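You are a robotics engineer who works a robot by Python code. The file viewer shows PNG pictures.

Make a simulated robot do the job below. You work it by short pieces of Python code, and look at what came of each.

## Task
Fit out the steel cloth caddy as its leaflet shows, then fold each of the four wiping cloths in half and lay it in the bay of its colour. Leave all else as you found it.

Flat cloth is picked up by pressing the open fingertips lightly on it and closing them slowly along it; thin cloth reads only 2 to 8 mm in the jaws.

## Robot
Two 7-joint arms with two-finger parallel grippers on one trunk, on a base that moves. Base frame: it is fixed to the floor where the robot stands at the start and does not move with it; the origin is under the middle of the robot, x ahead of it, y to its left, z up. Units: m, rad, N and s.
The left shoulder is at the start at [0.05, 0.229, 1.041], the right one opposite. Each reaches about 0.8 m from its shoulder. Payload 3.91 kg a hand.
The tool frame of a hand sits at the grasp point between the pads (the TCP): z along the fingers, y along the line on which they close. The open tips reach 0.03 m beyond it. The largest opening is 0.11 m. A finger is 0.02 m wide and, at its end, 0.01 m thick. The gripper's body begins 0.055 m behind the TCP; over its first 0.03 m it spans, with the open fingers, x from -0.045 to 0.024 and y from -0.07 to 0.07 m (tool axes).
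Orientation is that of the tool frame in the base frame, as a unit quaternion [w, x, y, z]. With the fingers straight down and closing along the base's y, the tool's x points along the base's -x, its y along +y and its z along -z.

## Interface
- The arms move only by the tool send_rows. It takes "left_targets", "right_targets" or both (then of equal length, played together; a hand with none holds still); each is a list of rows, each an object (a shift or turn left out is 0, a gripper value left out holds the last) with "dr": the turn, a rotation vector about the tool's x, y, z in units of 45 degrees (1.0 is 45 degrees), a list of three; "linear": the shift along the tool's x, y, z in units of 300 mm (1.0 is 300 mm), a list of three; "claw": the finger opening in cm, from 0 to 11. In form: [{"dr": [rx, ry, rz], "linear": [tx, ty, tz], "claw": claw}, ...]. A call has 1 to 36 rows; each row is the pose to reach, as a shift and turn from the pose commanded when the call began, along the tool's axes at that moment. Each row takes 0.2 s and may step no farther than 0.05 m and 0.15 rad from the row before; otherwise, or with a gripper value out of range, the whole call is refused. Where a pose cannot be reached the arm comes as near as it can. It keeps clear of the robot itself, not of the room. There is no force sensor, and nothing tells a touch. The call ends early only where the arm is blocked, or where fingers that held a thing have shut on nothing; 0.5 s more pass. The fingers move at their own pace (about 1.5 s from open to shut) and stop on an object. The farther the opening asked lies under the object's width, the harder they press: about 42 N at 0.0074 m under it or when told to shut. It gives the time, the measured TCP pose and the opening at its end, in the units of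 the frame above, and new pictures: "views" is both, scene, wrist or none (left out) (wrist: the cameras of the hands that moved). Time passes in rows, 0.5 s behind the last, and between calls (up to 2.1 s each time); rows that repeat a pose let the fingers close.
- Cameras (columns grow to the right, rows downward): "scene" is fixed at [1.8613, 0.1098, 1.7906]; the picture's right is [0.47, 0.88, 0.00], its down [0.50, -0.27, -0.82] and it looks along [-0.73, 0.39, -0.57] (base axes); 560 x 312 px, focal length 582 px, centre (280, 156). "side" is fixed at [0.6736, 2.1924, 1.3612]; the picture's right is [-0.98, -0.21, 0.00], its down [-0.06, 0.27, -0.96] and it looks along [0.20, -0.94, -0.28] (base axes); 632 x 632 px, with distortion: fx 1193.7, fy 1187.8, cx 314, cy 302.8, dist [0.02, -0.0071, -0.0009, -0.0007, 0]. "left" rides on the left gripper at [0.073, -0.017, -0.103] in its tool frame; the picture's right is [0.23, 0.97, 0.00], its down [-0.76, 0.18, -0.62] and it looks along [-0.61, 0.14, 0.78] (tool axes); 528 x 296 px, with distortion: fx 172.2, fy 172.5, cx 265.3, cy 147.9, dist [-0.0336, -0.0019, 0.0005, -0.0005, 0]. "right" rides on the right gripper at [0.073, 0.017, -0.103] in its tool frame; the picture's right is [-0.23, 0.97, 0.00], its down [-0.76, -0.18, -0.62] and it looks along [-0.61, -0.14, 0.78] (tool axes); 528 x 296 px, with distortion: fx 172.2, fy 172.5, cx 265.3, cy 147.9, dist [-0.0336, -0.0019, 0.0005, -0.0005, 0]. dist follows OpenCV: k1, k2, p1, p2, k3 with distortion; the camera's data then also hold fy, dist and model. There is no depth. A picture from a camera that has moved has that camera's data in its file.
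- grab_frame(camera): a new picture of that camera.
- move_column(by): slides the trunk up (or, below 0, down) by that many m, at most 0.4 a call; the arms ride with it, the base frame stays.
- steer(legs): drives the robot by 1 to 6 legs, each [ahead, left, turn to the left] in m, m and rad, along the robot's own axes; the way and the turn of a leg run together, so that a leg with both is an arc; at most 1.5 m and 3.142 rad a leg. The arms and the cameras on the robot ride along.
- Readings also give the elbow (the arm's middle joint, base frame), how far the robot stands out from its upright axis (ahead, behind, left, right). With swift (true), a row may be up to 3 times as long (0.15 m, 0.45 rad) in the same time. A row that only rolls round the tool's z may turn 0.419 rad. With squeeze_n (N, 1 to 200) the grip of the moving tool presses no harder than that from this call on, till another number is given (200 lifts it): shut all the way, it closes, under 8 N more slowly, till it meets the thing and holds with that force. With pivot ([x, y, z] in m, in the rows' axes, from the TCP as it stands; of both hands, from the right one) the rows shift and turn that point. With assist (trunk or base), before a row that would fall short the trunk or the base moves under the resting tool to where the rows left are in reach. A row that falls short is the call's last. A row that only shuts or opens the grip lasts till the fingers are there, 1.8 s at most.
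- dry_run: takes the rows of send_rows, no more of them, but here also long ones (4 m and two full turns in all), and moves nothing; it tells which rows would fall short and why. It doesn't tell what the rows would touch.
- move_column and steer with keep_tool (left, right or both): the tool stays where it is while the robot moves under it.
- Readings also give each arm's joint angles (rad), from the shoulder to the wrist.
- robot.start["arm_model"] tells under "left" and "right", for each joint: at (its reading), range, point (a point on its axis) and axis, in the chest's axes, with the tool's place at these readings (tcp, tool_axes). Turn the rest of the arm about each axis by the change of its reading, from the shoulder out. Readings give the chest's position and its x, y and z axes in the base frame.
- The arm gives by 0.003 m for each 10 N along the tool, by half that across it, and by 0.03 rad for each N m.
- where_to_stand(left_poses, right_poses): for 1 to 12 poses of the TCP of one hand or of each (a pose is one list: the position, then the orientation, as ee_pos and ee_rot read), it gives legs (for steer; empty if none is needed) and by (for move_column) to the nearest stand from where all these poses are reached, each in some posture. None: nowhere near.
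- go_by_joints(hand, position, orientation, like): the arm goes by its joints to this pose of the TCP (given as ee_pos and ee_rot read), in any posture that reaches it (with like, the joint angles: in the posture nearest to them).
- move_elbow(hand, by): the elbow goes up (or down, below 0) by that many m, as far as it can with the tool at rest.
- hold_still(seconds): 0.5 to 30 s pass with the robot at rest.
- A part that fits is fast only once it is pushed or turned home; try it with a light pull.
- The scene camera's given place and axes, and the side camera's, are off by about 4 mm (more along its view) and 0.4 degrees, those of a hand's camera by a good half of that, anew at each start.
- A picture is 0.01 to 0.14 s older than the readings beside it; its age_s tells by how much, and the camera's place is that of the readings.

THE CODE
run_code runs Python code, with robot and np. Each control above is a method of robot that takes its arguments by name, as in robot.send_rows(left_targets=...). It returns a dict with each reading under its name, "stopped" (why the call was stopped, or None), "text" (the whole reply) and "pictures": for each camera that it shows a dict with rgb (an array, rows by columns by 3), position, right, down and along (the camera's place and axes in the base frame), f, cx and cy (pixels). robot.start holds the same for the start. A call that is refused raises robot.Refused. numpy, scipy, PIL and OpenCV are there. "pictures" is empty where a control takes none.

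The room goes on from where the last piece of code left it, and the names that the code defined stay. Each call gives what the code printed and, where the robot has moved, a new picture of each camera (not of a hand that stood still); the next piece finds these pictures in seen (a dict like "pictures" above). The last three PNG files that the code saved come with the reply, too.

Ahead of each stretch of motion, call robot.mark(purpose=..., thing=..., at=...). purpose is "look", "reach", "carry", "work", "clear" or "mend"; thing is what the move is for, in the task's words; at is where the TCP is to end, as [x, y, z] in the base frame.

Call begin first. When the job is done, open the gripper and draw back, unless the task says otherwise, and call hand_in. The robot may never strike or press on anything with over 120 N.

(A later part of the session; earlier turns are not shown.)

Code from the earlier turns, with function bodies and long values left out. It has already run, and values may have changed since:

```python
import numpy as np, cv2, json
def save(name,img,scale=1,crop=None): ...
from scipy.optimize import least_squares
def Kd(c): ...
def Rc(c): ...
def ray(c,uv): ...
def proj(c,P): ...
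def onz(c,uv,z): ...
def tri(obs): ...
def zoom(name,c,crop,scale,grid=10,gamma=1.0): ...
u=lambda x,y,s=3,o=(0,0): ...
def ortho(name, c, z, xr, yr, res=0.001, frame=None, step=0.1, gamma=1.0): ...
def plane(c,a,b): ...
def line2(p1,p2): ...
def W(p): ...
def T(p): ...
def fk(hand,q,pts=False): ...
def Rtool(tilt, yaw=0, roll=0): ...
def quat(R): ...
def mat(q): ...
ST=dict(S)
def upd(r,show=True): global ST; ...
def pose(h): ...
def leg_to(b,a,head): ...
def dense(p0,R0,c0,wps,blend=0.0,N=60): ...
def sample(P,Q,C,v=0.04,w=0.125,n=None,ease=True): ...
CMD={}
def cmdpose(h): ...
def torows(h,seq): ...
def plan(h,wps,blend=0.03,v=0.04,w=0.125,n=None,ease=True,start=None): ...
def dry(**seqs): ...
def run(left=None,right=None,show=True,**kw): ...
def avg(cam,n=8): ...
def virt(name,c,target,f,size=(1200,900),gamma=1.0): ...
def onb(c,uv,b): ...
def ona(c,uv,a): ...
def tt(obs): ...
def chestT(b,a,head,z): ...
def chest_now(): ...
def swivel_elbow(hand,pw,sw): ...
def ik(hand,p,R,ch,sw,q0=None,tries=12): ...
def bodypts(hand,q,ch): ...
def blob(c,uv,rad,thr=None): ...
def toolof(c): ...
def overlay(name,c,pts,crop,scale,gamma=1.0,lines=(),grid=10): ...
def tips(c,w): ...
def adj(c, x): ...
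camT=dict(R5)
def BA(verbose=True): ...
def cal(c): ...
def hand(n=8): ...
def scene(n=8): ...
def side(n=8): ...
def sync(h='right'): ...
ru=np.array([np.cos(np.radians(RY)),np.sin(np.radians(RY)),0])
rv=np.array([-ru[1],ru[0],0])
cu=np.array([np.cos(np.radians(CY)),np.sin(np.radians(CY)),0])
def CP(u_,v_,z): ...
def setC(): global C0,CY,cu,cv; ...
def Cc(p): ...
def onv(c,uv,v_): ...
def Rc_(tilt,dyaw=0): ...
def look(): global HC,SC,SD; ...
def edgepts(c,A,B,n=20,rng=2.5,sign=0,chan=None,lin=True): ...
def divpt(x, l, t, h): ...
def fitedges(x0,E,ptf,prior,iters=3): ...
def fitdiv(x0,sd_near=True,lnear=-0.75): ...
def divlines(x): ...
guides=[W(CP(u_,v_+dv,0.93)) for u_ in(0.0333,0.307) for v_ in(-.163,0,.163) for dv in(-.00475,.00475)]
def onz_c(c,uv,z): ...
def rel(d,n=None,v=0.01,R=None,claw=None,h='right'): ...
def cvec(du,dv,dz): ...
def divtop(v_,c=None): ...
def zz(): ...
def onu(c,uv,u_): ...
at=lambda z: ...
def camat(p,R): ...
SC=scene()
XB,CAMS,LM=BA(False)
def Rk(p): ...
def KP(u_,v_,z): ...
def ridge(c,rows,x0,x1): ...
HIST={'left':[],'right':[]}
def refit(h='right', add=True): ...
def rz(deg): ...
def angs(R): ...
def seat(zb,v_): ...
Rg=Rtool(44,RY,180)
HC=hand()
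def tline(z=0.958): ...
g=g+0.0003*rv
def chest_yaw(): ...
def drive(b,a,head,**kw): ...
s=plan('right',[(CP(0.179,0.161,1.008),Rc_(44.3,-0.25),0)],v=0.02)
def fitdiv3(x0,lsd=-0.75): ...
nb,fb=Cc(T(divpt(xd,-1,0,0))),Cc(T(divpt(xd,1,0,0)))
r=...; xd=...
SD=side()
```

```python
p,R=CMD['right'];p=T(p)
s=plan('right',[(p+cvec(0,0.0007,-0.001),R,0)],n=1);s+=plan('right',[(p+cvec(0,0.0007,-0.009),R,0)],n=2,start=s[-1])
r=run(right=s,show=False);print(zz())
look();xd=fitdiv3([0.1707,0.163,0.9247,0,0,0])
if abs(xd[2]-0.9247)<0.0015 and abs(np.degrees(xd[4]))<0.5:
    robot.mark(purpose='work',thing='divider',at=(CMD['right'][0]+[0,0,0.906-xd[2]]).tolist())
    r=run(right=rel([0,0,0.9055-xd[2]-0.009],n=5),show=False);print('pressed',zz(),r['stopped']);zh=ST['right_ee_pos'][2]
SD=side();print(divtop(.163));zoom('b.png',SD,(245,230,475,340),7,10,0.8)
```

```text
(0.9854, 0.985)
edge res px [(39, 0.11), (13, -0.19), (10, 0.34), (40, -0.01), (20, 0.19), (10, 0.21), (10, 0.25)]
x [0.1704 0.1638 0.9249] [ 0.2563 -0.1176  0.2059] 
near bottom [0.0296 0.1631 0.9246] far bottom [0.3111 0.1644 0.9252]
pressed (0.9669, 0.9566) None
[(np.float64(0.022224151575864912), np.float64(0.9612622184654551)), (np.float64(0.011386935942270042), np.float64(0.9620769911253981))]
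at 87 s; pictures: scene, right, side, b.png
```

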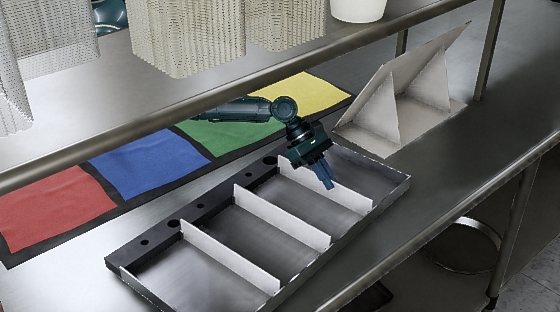

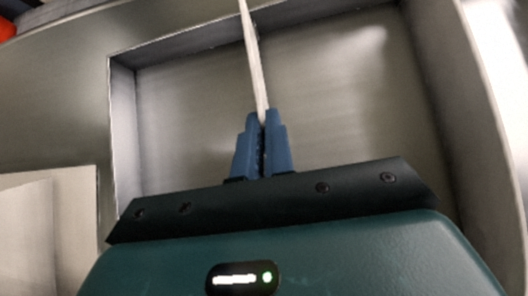

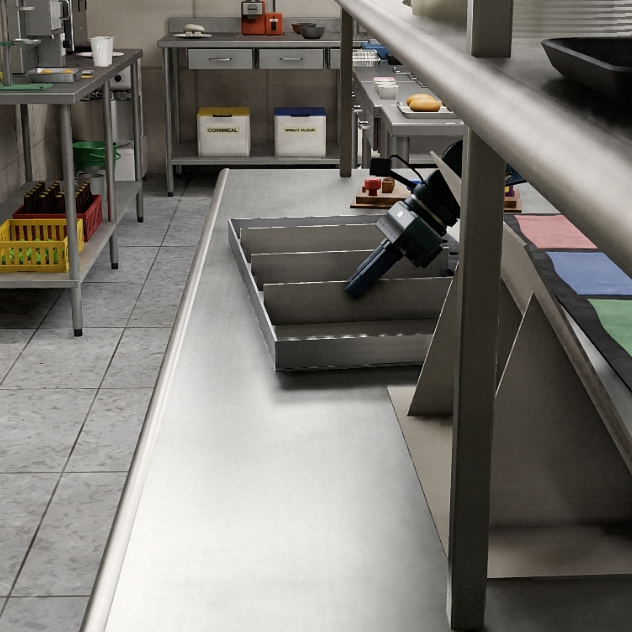

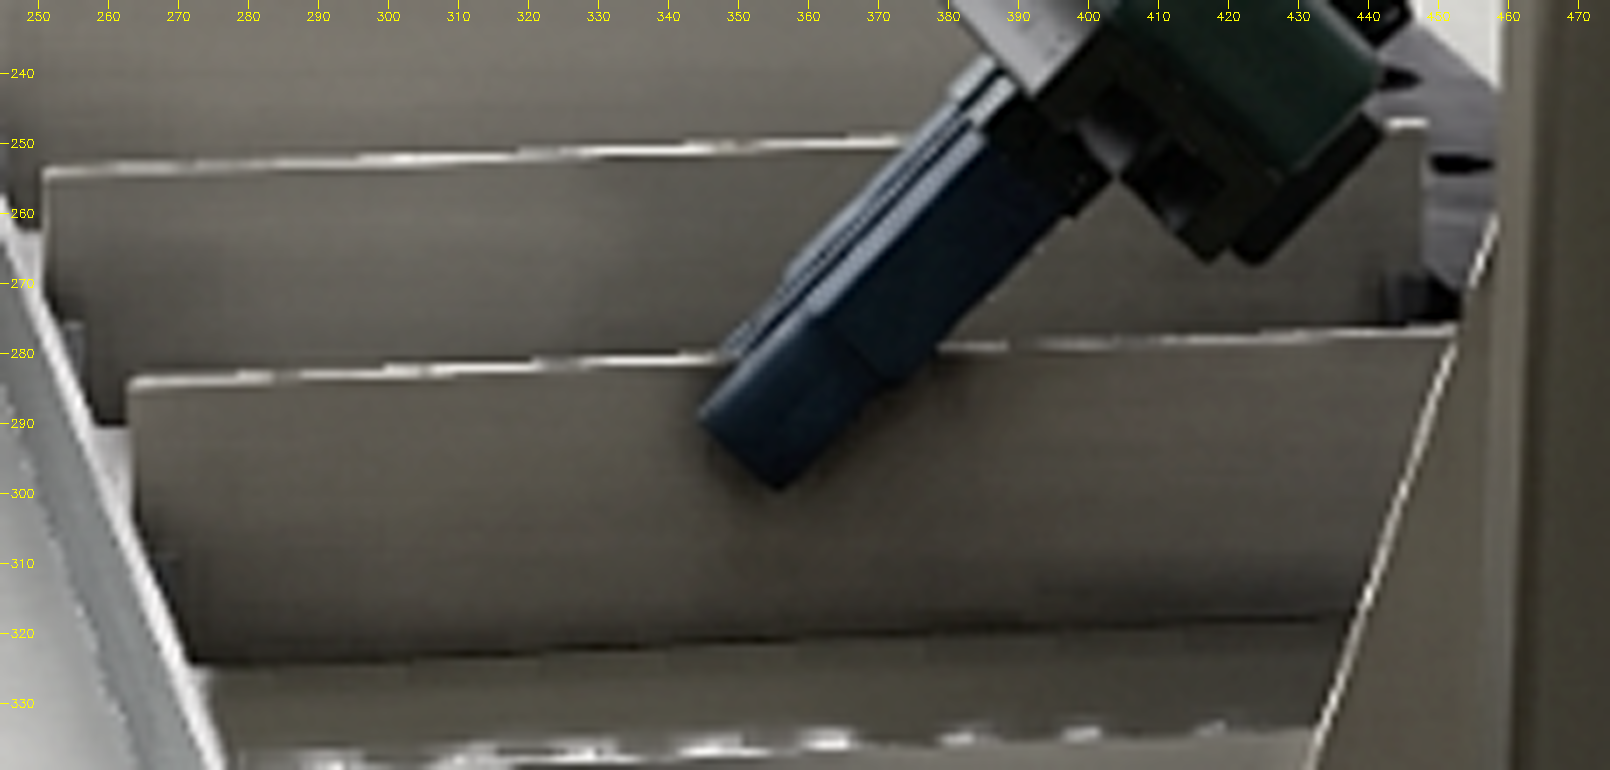

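```python
p,R=CMD['right'];p=T(p)
robot.mark(purpose='clear',thing='divider',at=W(at(1.03)).tolist())
s=plan('right',[(at(zh-0.001),R,0)],n=1);s.append((s[-1][0],R,1.7))
r=run(right=s,show=False)
def fwd(yaw): return np.array([np.cos(np.radians(yaw)),np.sin(np.radians(yaw)),0])
KT=40
def ktcp(P,yaw,z=0.9615,back=0.010): return np.r_[P[:2],z]-back*fwd(yaw)
hov=ktcp(LM['red'],-35,1.025,0.03)
robot.mark(purpose='reach',thing='red knob',at=W(hov).tolist())
s=plan('right',[(at(1.035)-0.01*cu,R,1.7),(hov+[0,0.365-0.125,0],Rtool(KT,-35,180),5.0)],blend=0.024,v=0.04)
dry(right=s);r=run(right=s);print(refit())
SD=side();print(divtop(.163))
r=drive(0.178,0.125,63.5);print(refit())
HC=hand();zoom('a.png',HC,(120,0,420,200),5)
```

```text
{'right': 16} every row is in reach
t 91.5 stopped None base(b,a) [0.1791 0.3653] head 63.6 chest z 1.0995
  left tcp [-0.0343  0.8381  1.1603] w 0.11 elbow [-0.2307  0.5715  1.3051] q [ 0.316  2.311  0.005  1.892  2.318 -1.494  0.236]
  right tcp [ 0.9894 -0.0092  1.0271] w 0.0501 elbow [0.604  0.0689 1.0811] q [ 1.758  2.051 -1.299  1.045 -2.295  1.335  0.627]
  err right [ 0.2541 -0.6113  2.1   ] mm [-0.2833  0.2385  0.0942] deg
[ 0.0002 -0.0002  0.0011 -0.0017  0.0001  0.0003]
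[(np.float64(0.020118175960705094), np.float64(0.9611326474517208)), (np.float64(0.017105040793091164), np.float64(0.9620073229469702))]
t 100.0 stopped None base(b,a) [0.18   0.1297] head 63.1 chest z 1.0996
  left tcp [-0.0337  0.6037  1.1605] w 0.11 elbow [-0.2305  0.3381  1.3048] q [ 0.316  2.311  0.005  1.892  2.318 -1.494  0.236]
  right tcp [ 0.9879 -0.2465  1.0271] w 0.0501 elbow [ 0.6017 -0.167   1.081 ] q [ 1.759  2.051 -1.299  1.047 -2.295  1.335  0.628]
[ 0.0002 -0.0001  0.0004 -0.0008  0.0007  0.0003]
at 100 s; pictures: scene, right, left, side, a.png
```

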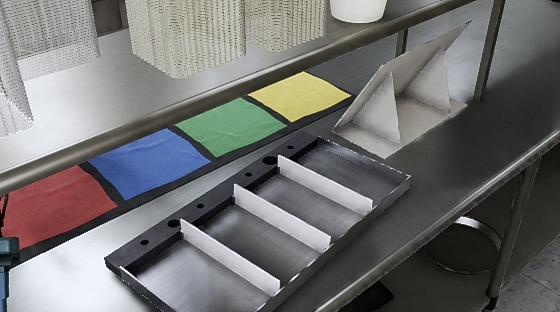

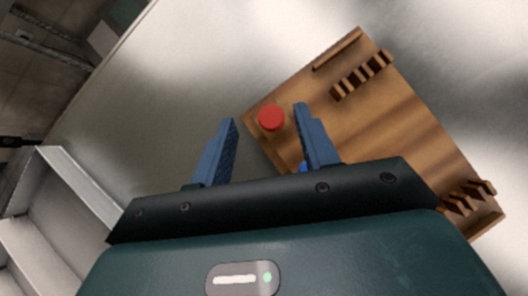

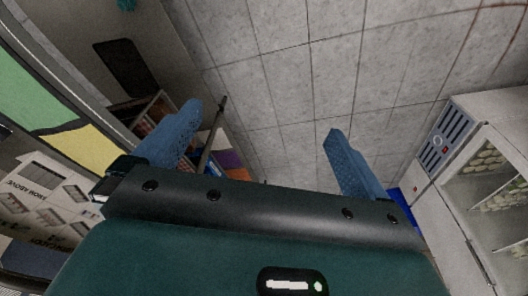

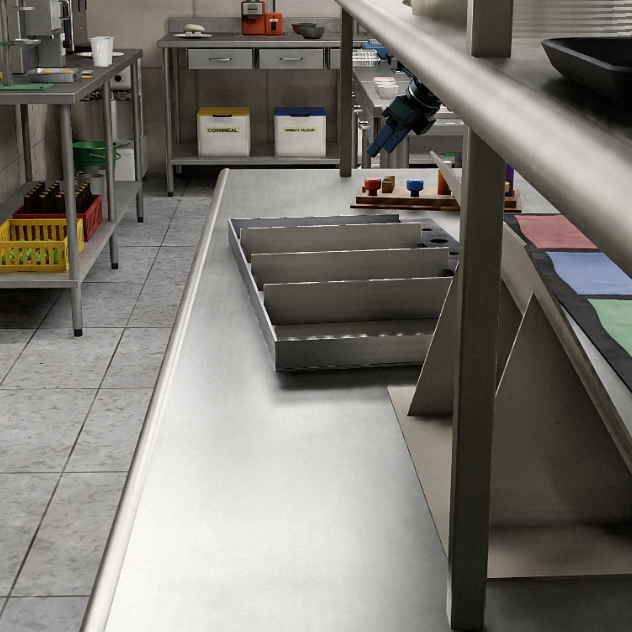

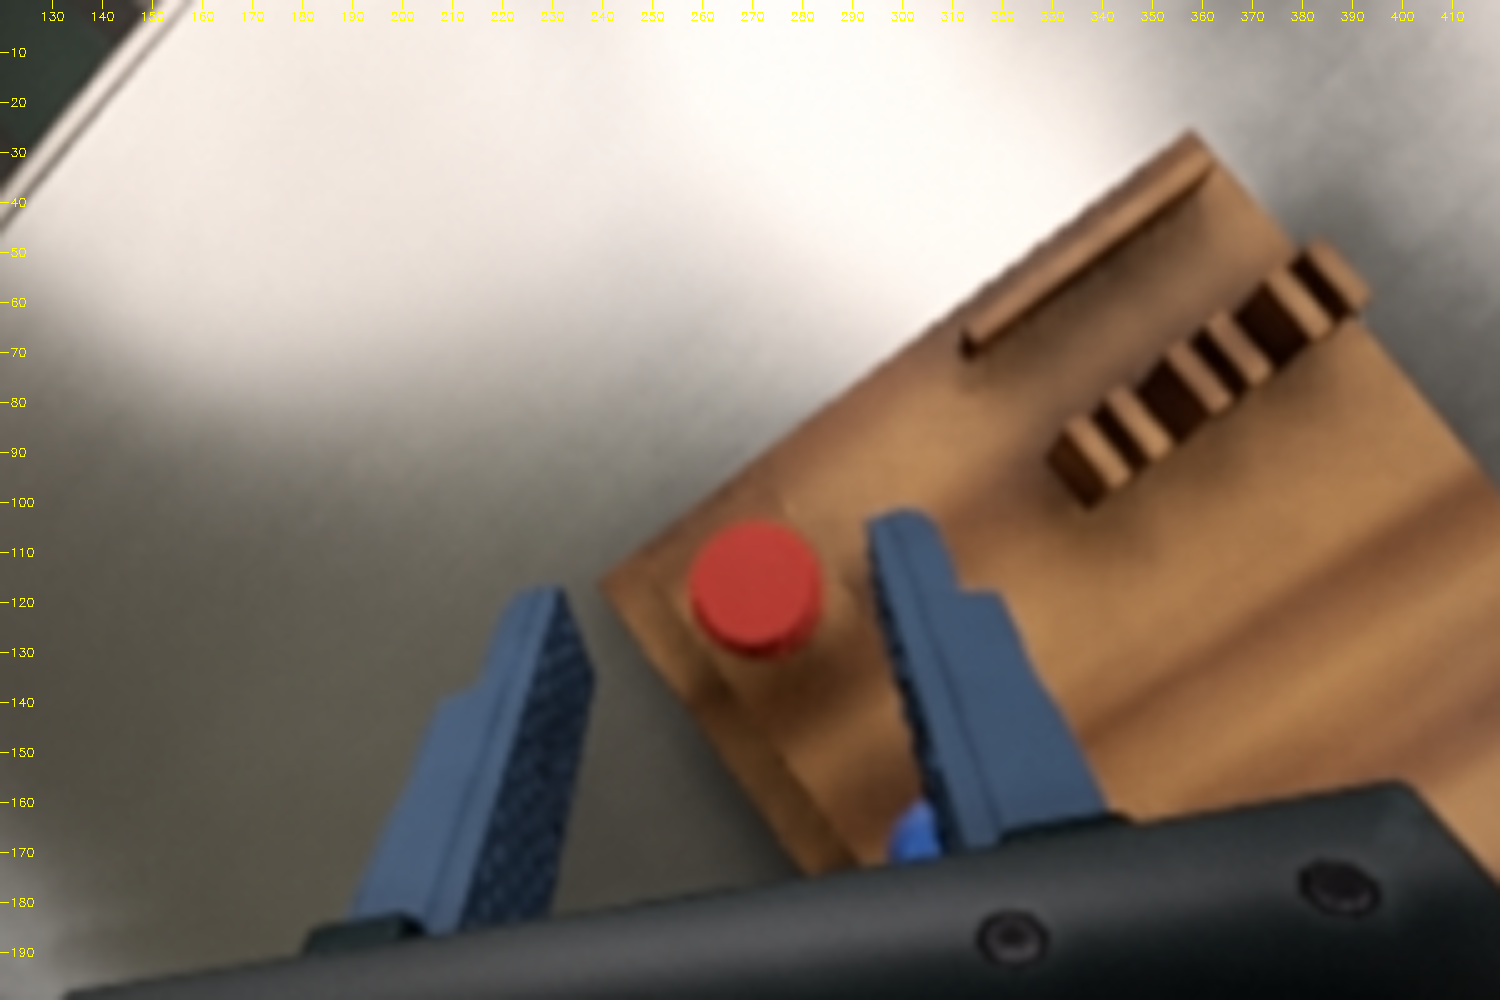

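```python
def chroma(img,col):
    f=img.astype(float);r_,g_,b_=f[...,0],f[...,1],f[...,2];s=f.sum(2)+15
    return {'red':(r_-g_-1.2*np.abs(g_-b_))/s,'blue':(b_-r_)/s,'green':(g_-np.maximum(r_,b_))/s,'yellow':(np.minimum(r_,g_)-b_-1.0*np.abs(r_-g_))/s,'purple':(np.minimum(r_,b_)-g_)/s,'orange':(r_-b_)/s,'white':f.min(2)/255}[col]
def contour(c,col,uv,rad,thr=None,up=4):
    x0,y0=max(0,int(uv[0]-rad)),max(0,int(uv[1]-rad));ch=chroma(c['rgb'],col)[y0:int(uv[1]+rad),x0:int(uv[0]+rad)]
    ch=cv2.resize(ch.astype(np.float32),None,fx=up,fy=up,interpolation=cv2.INTER_LINEAR)
    iy,ix=int((uv[1]-y0+.5)*up),int((uv[0]-x0+.5)*up);hi=np.median(ch[iy-8:iy+8,ix-8:ix+8])
    thr=thr or 0.55;m=(ch>hi*thr).astype(np.uint8);n,lab=cv2.connectedComponents(m);m=(lab==lab[iy,ix]).astype(np.uint8)
    cs=max(cv2.findContours(m,cv2.RETR_EXTERNAL,cv2.CHAIN_APPROX_NONE)[0],key=len)[:,0]
    return (cs[::3]+.5)/up-.5+[x0,y0]
def rays(c,pts):
    K,d=Kd(c);p=cv2.undistortPointsIter(np.array(pts,float).reshape(-1,1,2),K,d,None,None,(3,100,1e-10))[:,0]
    return T(c['position']),T(np.c_[p,np.ones(len(p))]@Rc(c))
def cylfit(c,pts,P,z0,z1,r0,fixr=False):
    o,V=rays(c,pts);zs=np.linspace(z0,z1,15);Q=o[None,None,:2]+V[:,None,:2]*((zs[None]-o[2])/V[:,2:3])[...,None]
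    f=lambda x:np.r_[(np.linalg.norm(Q-x[:2],axis=2).min(1)-x[2])/0.0003,(x[2]-r0)/(1e-6 if fixr else 0.001)]
    res=least_squares(f,[P[0],P[1],r0],loss='soft_l1',x_scale=1e-3);res=least_squares(f,res.x,loss='cauchy',x_scale=1e-3)
    return res.x,float(np.mean(np.abs(f(res.x))<2))
def knob(c,col,P,dz=0,show=None,fixr=False):
    uv=proj(c,W([P[0],P[1],0.95+dz]))[0];pts=contour(c,col,uv,34)
    x,q=cylfit(c,pts,P,0.931+dz,0.948+dz,KR,fixr)
    if show:
        th=np.linspace(0,6.283,30);circ=[W([x[0]+x[2]*np.cos(t),x[1]+x[2]*np.sin(t),z+dz]) for t in th for z in(0.931,0.948)]
        overlay(show,c,[],(int(uv[0])-45,int(uv[1])-40,int(uv[0])+45,int(uv[1])+45),9,lines=[(a,a) for a in circ])
    return x,q
KR=0.0155
x,q=knob(HC,'red',LM['red'],show='a.png');print(x,q,LM['red'])
for n in('red','blue','green'): print(n,knob(CAMS['R10'],n,LM[n]),knob(CAMS['R4'],n,LM[n]))
print('yellow',KP(-.1195,0,.95))
for q_ in [(414.7,177.6),(414.7,179),(406.3,180),(406.3,189),(414.7,190.5),(414.7,196),(410.3,193),(418.8,193),(423,185)]: print(q_,ona(SD,q_,-0.253 if q_[0]!=414.7 else -0.253))
```

```text
[ 1.0132 -0.2659  0.0154] 0.9903846153846154 [ 1.0137 -0.2658  0.9498]
red (array([ 1.0133, -0.2651,  0.0153]), 0.5192307692307693) (array([ 1.0141, -0.2653,  0.0155]), 0.5423728813559322)
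blue (array([ 0.9353, -0.2528,  0.0143]), 0.6363636363636364) (array([ 0.9355, -0.2529,  0.0145]), 0.7130434782608696)
green (array([ 0.8563, -0.2414,  0.0141]), 0.801980198019802) (array([ 0.8563, -0.2407,  0.0144]), 0.656)
yellow [ 0.7777 -0.2283  0.95  ]
(414.7, 177.6) [ 0.9352 -0.253   0.9528]
(414.7, 179) [ 0.9351 -0.253   0.9501]
(406.3, 180) [ 0.951  -0.253   0.9482]
(406.3, 189) [ 0.9506 -0.253   0.9308]
(414.7, 190.5) [ 0.9346 -0.253   0.9279]
(414.7, 196) [ 0.9343 -0.253   0.9172]
(410.3, 193) [ 0.9428 -0.253   0.9231]
(418.8, 193) [ 0.9267 -0.253   0.923 ]
(423, 185) [ 0.9191 -0.253   0.9385]
at 100 s; pictures: a.png
```

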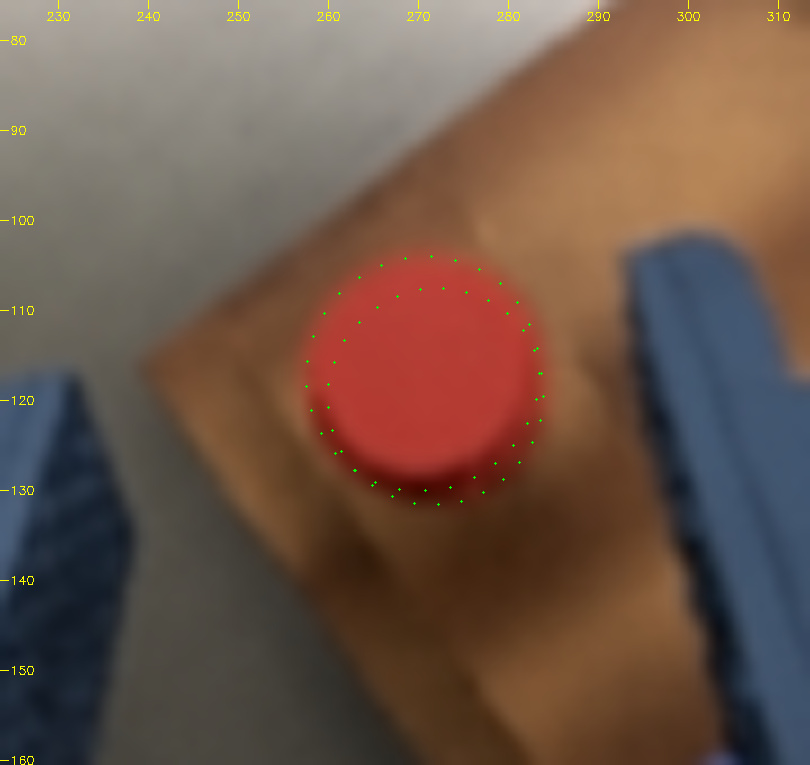

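```python
KR=0.0153
def pickknob(col,P,yaw,tilt=KT,back=0.010,z=0.9625,op=5.0,via=()):
    g=ktcp(P,yaw,z,back);Rg=Rtool(tilt,yaw,180)
    robot.mark(purpose='reach',thing=col+' knob',at=W(g).tolist())
    s=plan('right',list(via)+[(g+[0,0,0.025]-0.003*fwd(yaw),Rg,op),(g,Rg,op)],blend=0.016,v=0.025);s.append((s[-1][0],s[-1][1],0.0))
    r=run(right=s,show=False);print('grip',ST['right_gripper_width'],r['stopped'],T(ST['right_ee_pos'])-g,ST['right_joint angles'],T(ST['right_elbow']))
    return g,Rg
g,Rg=pickknob('red',x,-35)
HG=hand();xg,q=knob(HG,'red',x,show='a.png');print(xg,q)
pg,Rgm=toolof(avg('right',1));KOFF=(W([xg[0],xg[1],0.95])-pg)@Rgm;print('knob top in tool',KOFF)
assert 0.026<ST['right_gripper_width']<0.034
hp=LM['h2'];yw=12
tgt=ktcp(hp,yw,1.005,0.045)
robot.mark(purpose='carry',thing='red knob',at=W(ktcp(hp,yw)).tolist())
s=plan('right',[(g+[0,0,0.06],Rg,0),([0.93,0.0,1.03],Rtool(KT,-8,180),0),(tgt+[0,-0.04,0.015],Rtool(KT,yw,180),0),(tgt,Rtool(KT,yw,180),0)],blend=0.02)
dry(right=s);r=run(right=s);print(refit())
look();zoom('b.png',HC,(120,40,420,200),5);zoom('c.png',SC,(150,150,250,230),12,10,0.8)
```

```text
grip 0.0302 None [ 0.0002 -0.0003  0.0007] [1.822, 2.028, -1.527, 0.911, -2.231, 1.136, 0.641] [ 0.6094 -0.1605  1.0711]
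[ 1.0127 -0.2653  0.0154] 0.7986577181208053
knob top in tool [-0.0012 -0.0001  0.0158]
{'right': 16} every row is in reach
t 105.9 stopped None base(b,a) [0.18   0.1293] head 63.1 chest z 1.1004
  left tcp [-0.0339  0.6036  1.1604] w 0.11 elbow [-0.2305  0.3381  1.3048] q [ 0.316  2.311  0.003  1.894  2.318 -1.492  0.236]
  right tcp [0.8829 0.2324 1.0037] w 0.0302 elbow [ 0.6777 -0.076   1.1   ] q [ 1.7    1.665 -1.529  1.899 -2.154  1.431  1.121]
  err right [-0.3632 -0.6286 -1.3   ] mm [-0.398   0.0864  0.1249] deg
[-0.0002 -0.0003 -0.0008 -0.0012 -0.0011  0.0005]
at 106 s; pictures: scene, right, side, a.png, b.png, c.png
```

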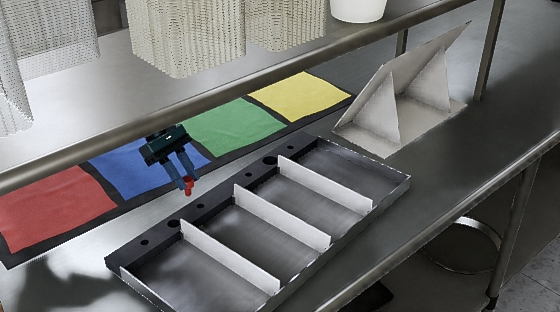

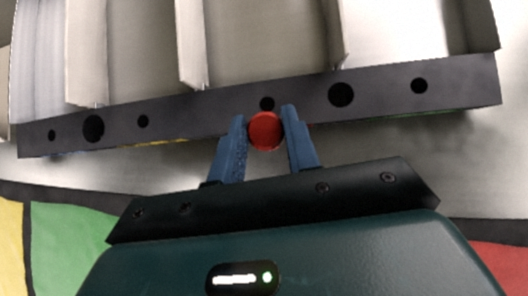

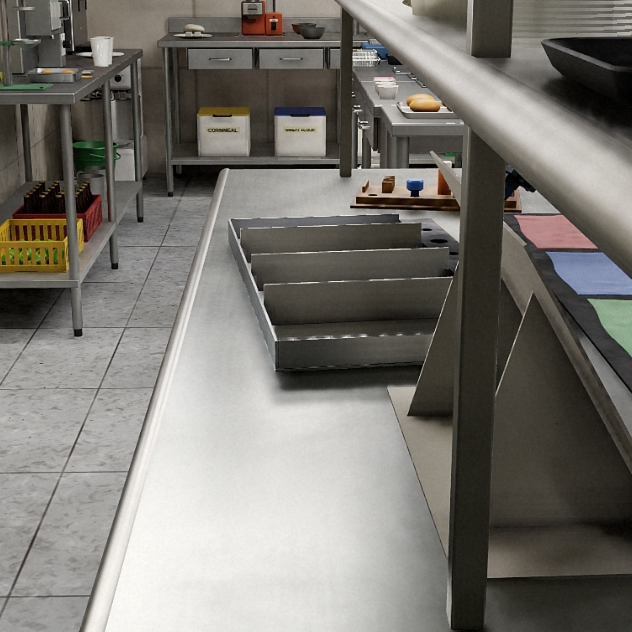

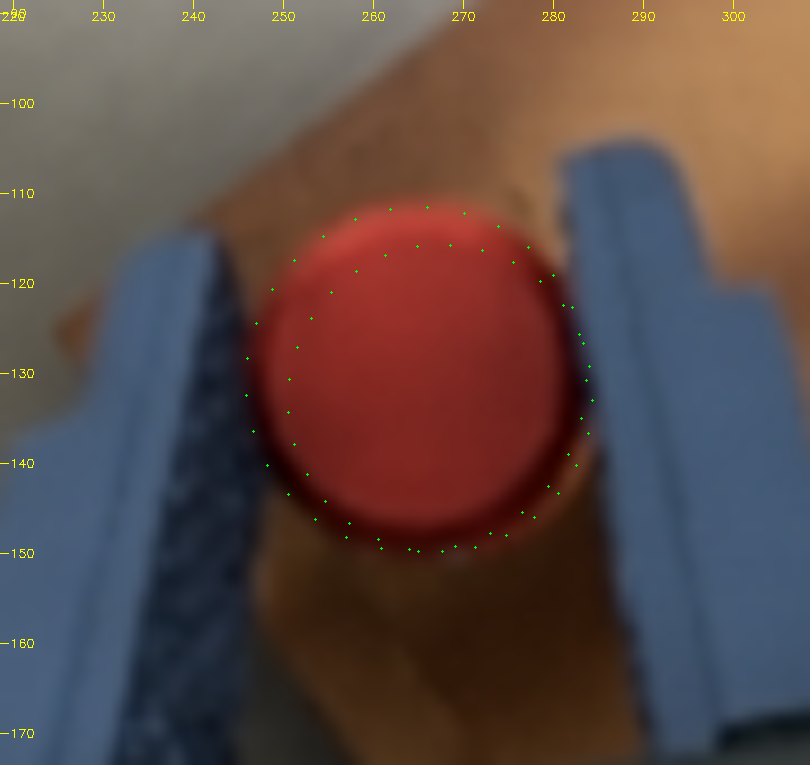

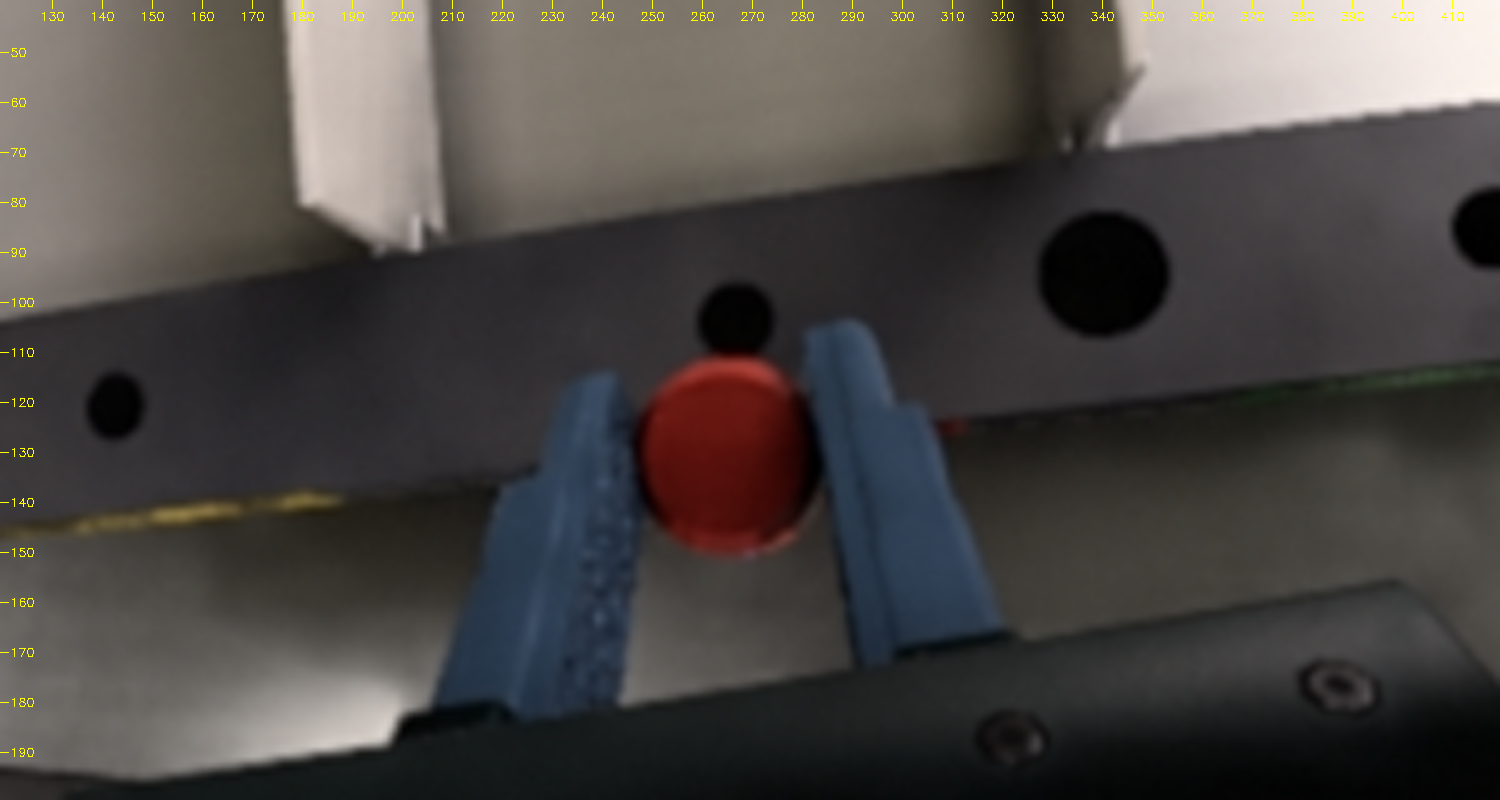

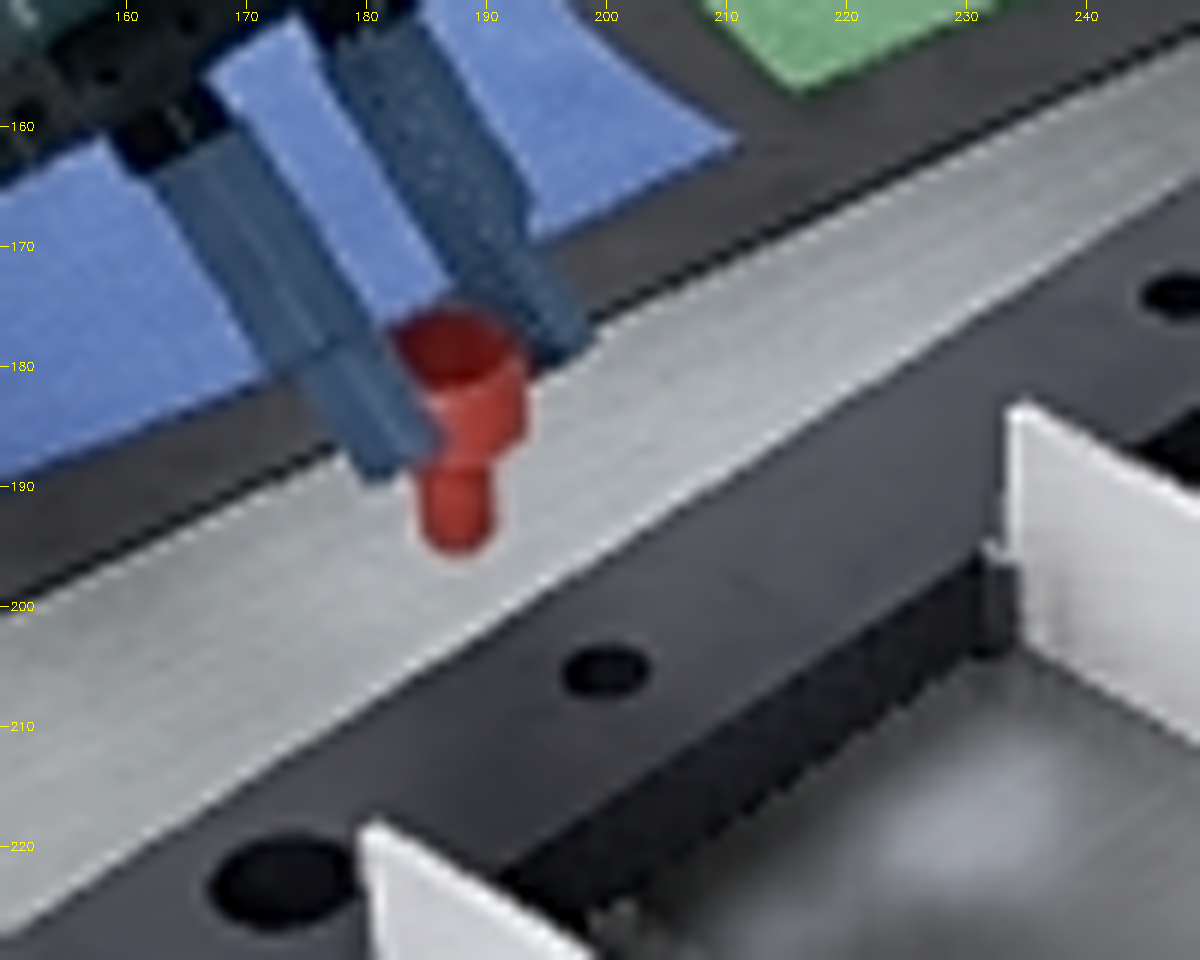

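```python
HR=[.009,.014,.009,.009,.0195,.009]
BODY=np.array([(400,155),(442,199),(440,211),(474,245),(510,296),(72,296),(98,253),(103,241),(131,196)],np.float32)
FREEH={0,1,2,3,4,5}
def holeobs(c,skip=()):
    out=[]
    for i in FREEH-set(skip):
        P=W(LM['h%d'%i]);uv=proj(c,P)[0];th=np.linspace(0,6.283,24,endpoint=False)
        ring=proj(c,P+HR[i]*np.c_[np.cos(th),np.sin(th),0*th]);rad=np.linalg.norm(ring-uv,axis=1).max()
        if not(rad+6<uv[0]<522-rad and rad+6<uv[1]<290-rad) or cv2.pointPolygonTest(BODY,(float(uv[0]),float(uv[1])),True)>-rad-4: continue
        if 205-rad<uv[0]<322+rad and uv[1]>100-rad: continue
        b,_=blob(c,uv,int(rad+4));b,_=blob(c,b,int(rad+4));out.append((i,b-(ring.mean(0)-uv)))
    return out
def relocate(c,skip=()):
    ob=holeobs(c,skip);P=W(np.array([LM['h%d'%i] for i,_ in ob]));U=np.array([b for _,b in ob])
    x=least_squares(lambda x:np.r_[((proj(adj(c,x),P)-U)/0.2).ravel(),x/([.002]*3+[.003]*3)],np.zeros(6),loss='soft_l1',x_scale=1e-3).x
    c2=adj(c,x);print('holes',[i for i,_ in ob],'shift mm',(T(c2['position']-c['position'])*1000).round(1),'res',np.abs(proj(c2,P)-U).max().round(2));return c2
def heldpos(c,off):
    # true world place of a tool-fixed point, given a relocated camera
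    cT=cal(camT);Xc=Rc(cT)@(np.array(off)-cT['position']);return T(c['position']+Rc(c).T@Xc)
H2=relocate(HC,skip=[2]);kp=heldpos(H2,KOFF);print('knob top',kp,'refit',knob(H2,'red',kp,kp[2]-0.95),'hole seen',T(onz(H2,(266.8,103.6),0.9298)),LM['h2'])
# stem end from scene camera
for dz in(0.040,0.042,0.044,0.046):
    th=np.linspace(0,6.283,60);ring=proj(SC,W(kp-[0,0,dz]+0.0078*np.c_[np.cos(th),np.sin(th),0*th]));print(dz,ring[:,1].max(),ring[:,0].min(),ring[:,0].max())
```

```text
holes [0, 1, 3, 4, 5] shift mm [-0.8 -0.1 -0.8] res 0.27
knob top [0.8905 0.235  0.9898] refit (array([0.8904, 0.2351, 0.0148]), 0.6216216216216216) hole seen [0.9275 0.242  0.9298] [0.9273 0.2424 0.9296]
0.04 194.76287205967787 184.21653591186057 190.94216139409664
0.042 195.43893778640194 184.29373477509813 191.01368443428004
0.044 196.1138785142744 184.37080567986555 191.08508908465845
0.046 196.78769704902157 184.44774894403952 191.15637563893907
at 106 s; pictures: none, as the robot has not moved
```

```python
def over(i,kp,ztop,via=0.006):
    d=np.r_[LM['h%d'%i][:2]-kp[:2],ztop-kp[2]];p,R=CMD['right'];p=T(p)
    return plan('right',[(p+d+[0,0,via],R,0),(p+d,R,0)],blend=0.006,v=0.02)
def check(i,off,col=None):
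    global HC
    HC=hand();H2=relocate(HC,skip=[i]);kp=heldpos(H2,off);e=kp-LM['h%d'%i]
    if col: print('  image fit',(knob(H2,col,kp,kp[2]-0.95,fixr=True)[0][:2]-kp[:2])*1000)
    print('offset mm',(e[:2]*1000).round(1),'top z',kp[2].round(4),zz());return kp
r=run(right=over(2,kp,0.9765),show=False);kp=check(2,KOFF,'red')
SC=scene();zoom('c.png',SC,(180,175,225,220),20,5,0.8)
```

```text
holes [0, 1, 3, 4, 5] shift mm [-0.7  0.1 -0.3] res 0.16
  image fit [0.1226 0.3238]
offset mm [0.5 0.2] top z 0.9772 (0.9909, 0.9909)
at 107 s; pictures: scene, right, side, c.png
```

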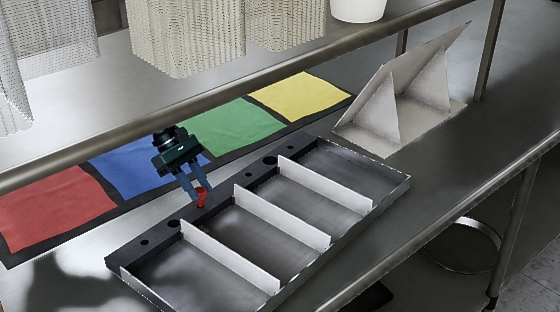

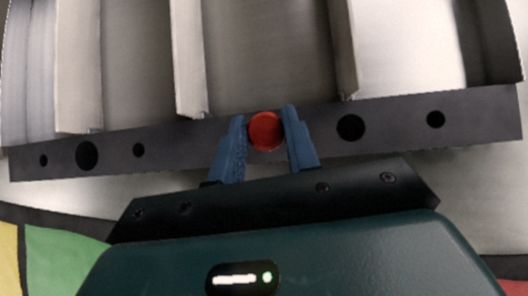

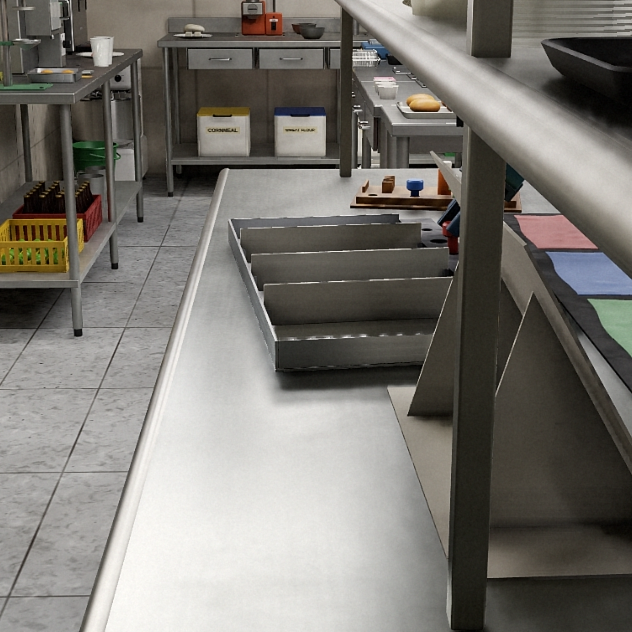

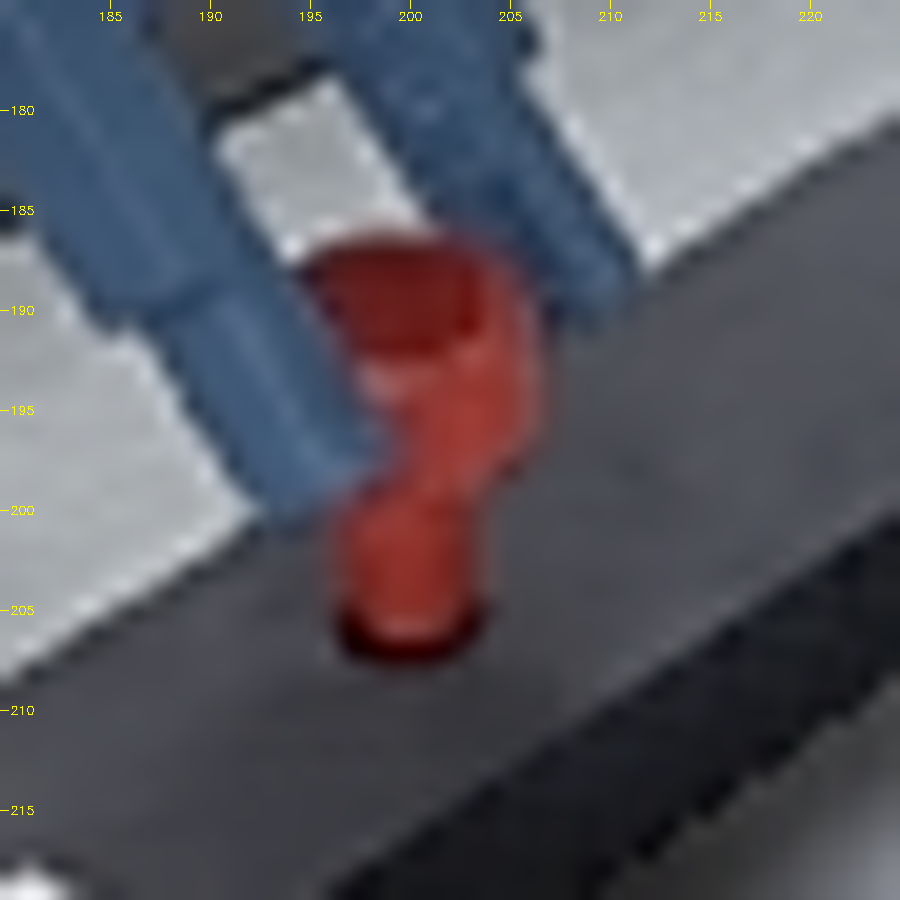

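```python
robot.mark(purpose='work',thing='red knob',at=(CMD['right'][0]+[0,0,0.95-kp[2]]).tolist())
r=run(right=rel([-0.0004,-0.0002,-0.010],n=3),show=False);kp=check(2,KOFF,'red')
if kp[2]<0.969:
    r=run(right=rel([0,0,0.950-kp[2]-0.001],n=4),show=False);kp=check(2,KOFF,'red')
SC=scene();SD=side();zoom('c.png',SC,(180,175,225,220),20,5,0.8);zoom('b.png',SD,(420,205,470,265),15,5,0.8)
```

```text
holes [0, 1, 3, 4, 5] shift mm [-0.7 -0.  -0.5] res 0.14
  image fit [ 0.0197 -0.0194]
offset mm [ 0.3 -0.4] top z 0.967 (0.9807, 0.9809)
holes [0, 1, 3, 4, 5] shift mm [-0.5  0.2 -0.7] res 0.17
  image fit [ 1.1105 -0.2155]
offset mm [ 0.3 -0. ] top z 0.9518 (0.9657, 0.9629)
at 109 s; pictures: scene, right, side, c.png, b.png
```

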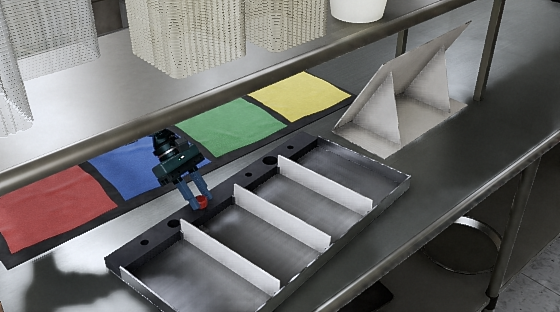

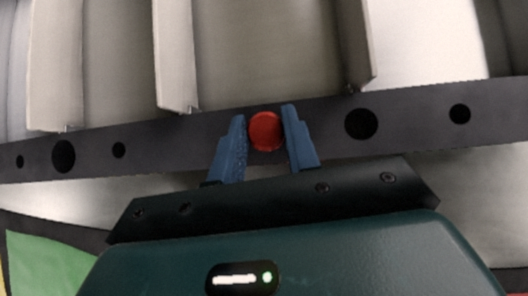

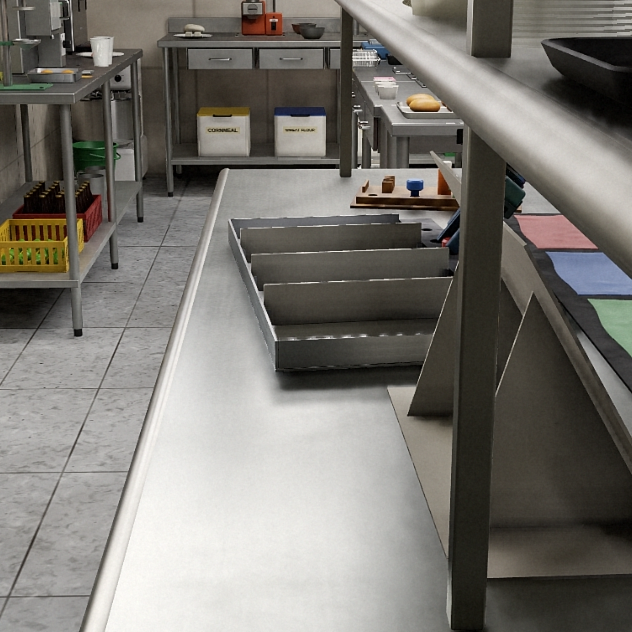

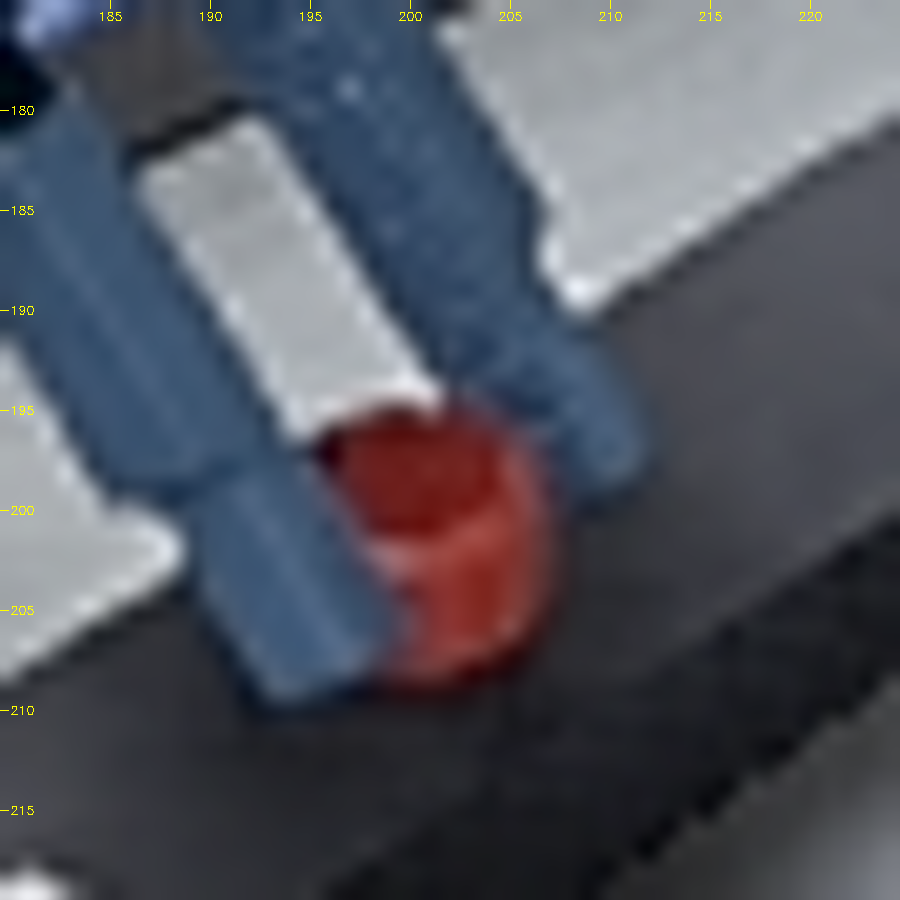

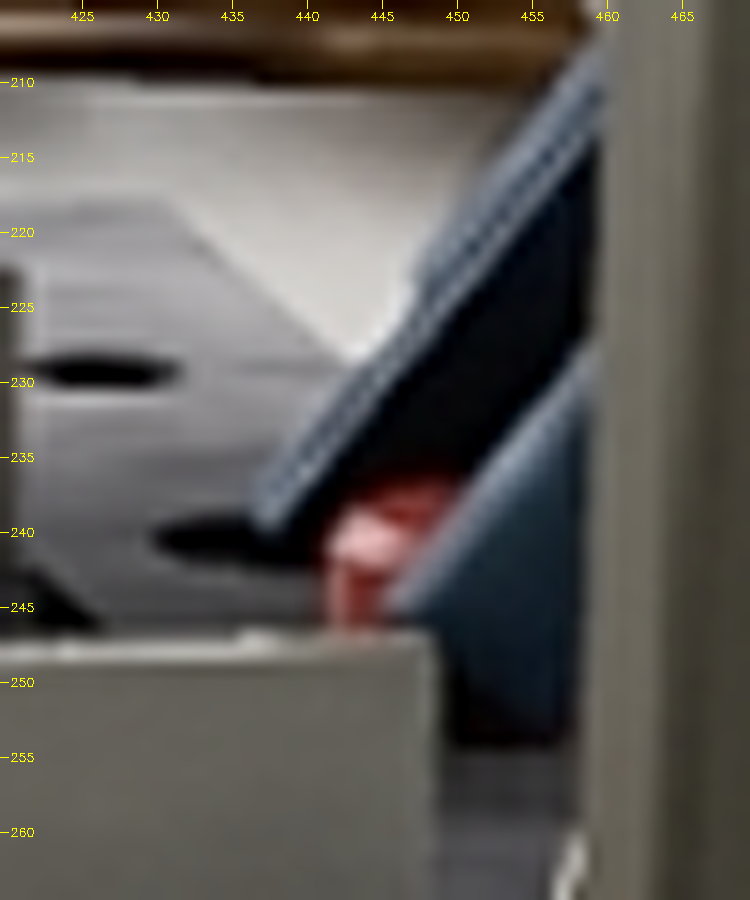

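```python
r=run(right=rel([0,0,-0.007],n=3),show=False);kp=check(2,KOFF,'red');zh=ST['right_ee_pos'][2]
SC=scene();zoom('c.png',SC,(180,175,225,220),20,5,0.8)
p,R=CMD['right'];p=T(p)
r=run(right=plan('right',[(at(zh+0.0012),R,0)],n=2),show=False);kp=check(2,KOFF,'red')
SC=scene();zoom('b.png',SC,(180,175,225,220),20,5,0.8)
```

```text
holes [0, 1, 3, 4, 5] shift mm [-0.5 -0.  -0.7] res 0.16
  image fit [0.1961 0.2941]
offset mm [-0.1 -0.1] top z 0.9518 (0.9656, 0.9559)
holes [0, 1, 3, 4, 5] shift mm [-0.5  0.1 -0.7] res 0.18
  image fit [ 1.0788 -0.2968]
offset mm [ 0.1 -0.2] top z 0.9524 (0.9662, 0.9668)
at 111 s; pictures: scene, side, c.png, b.png
```

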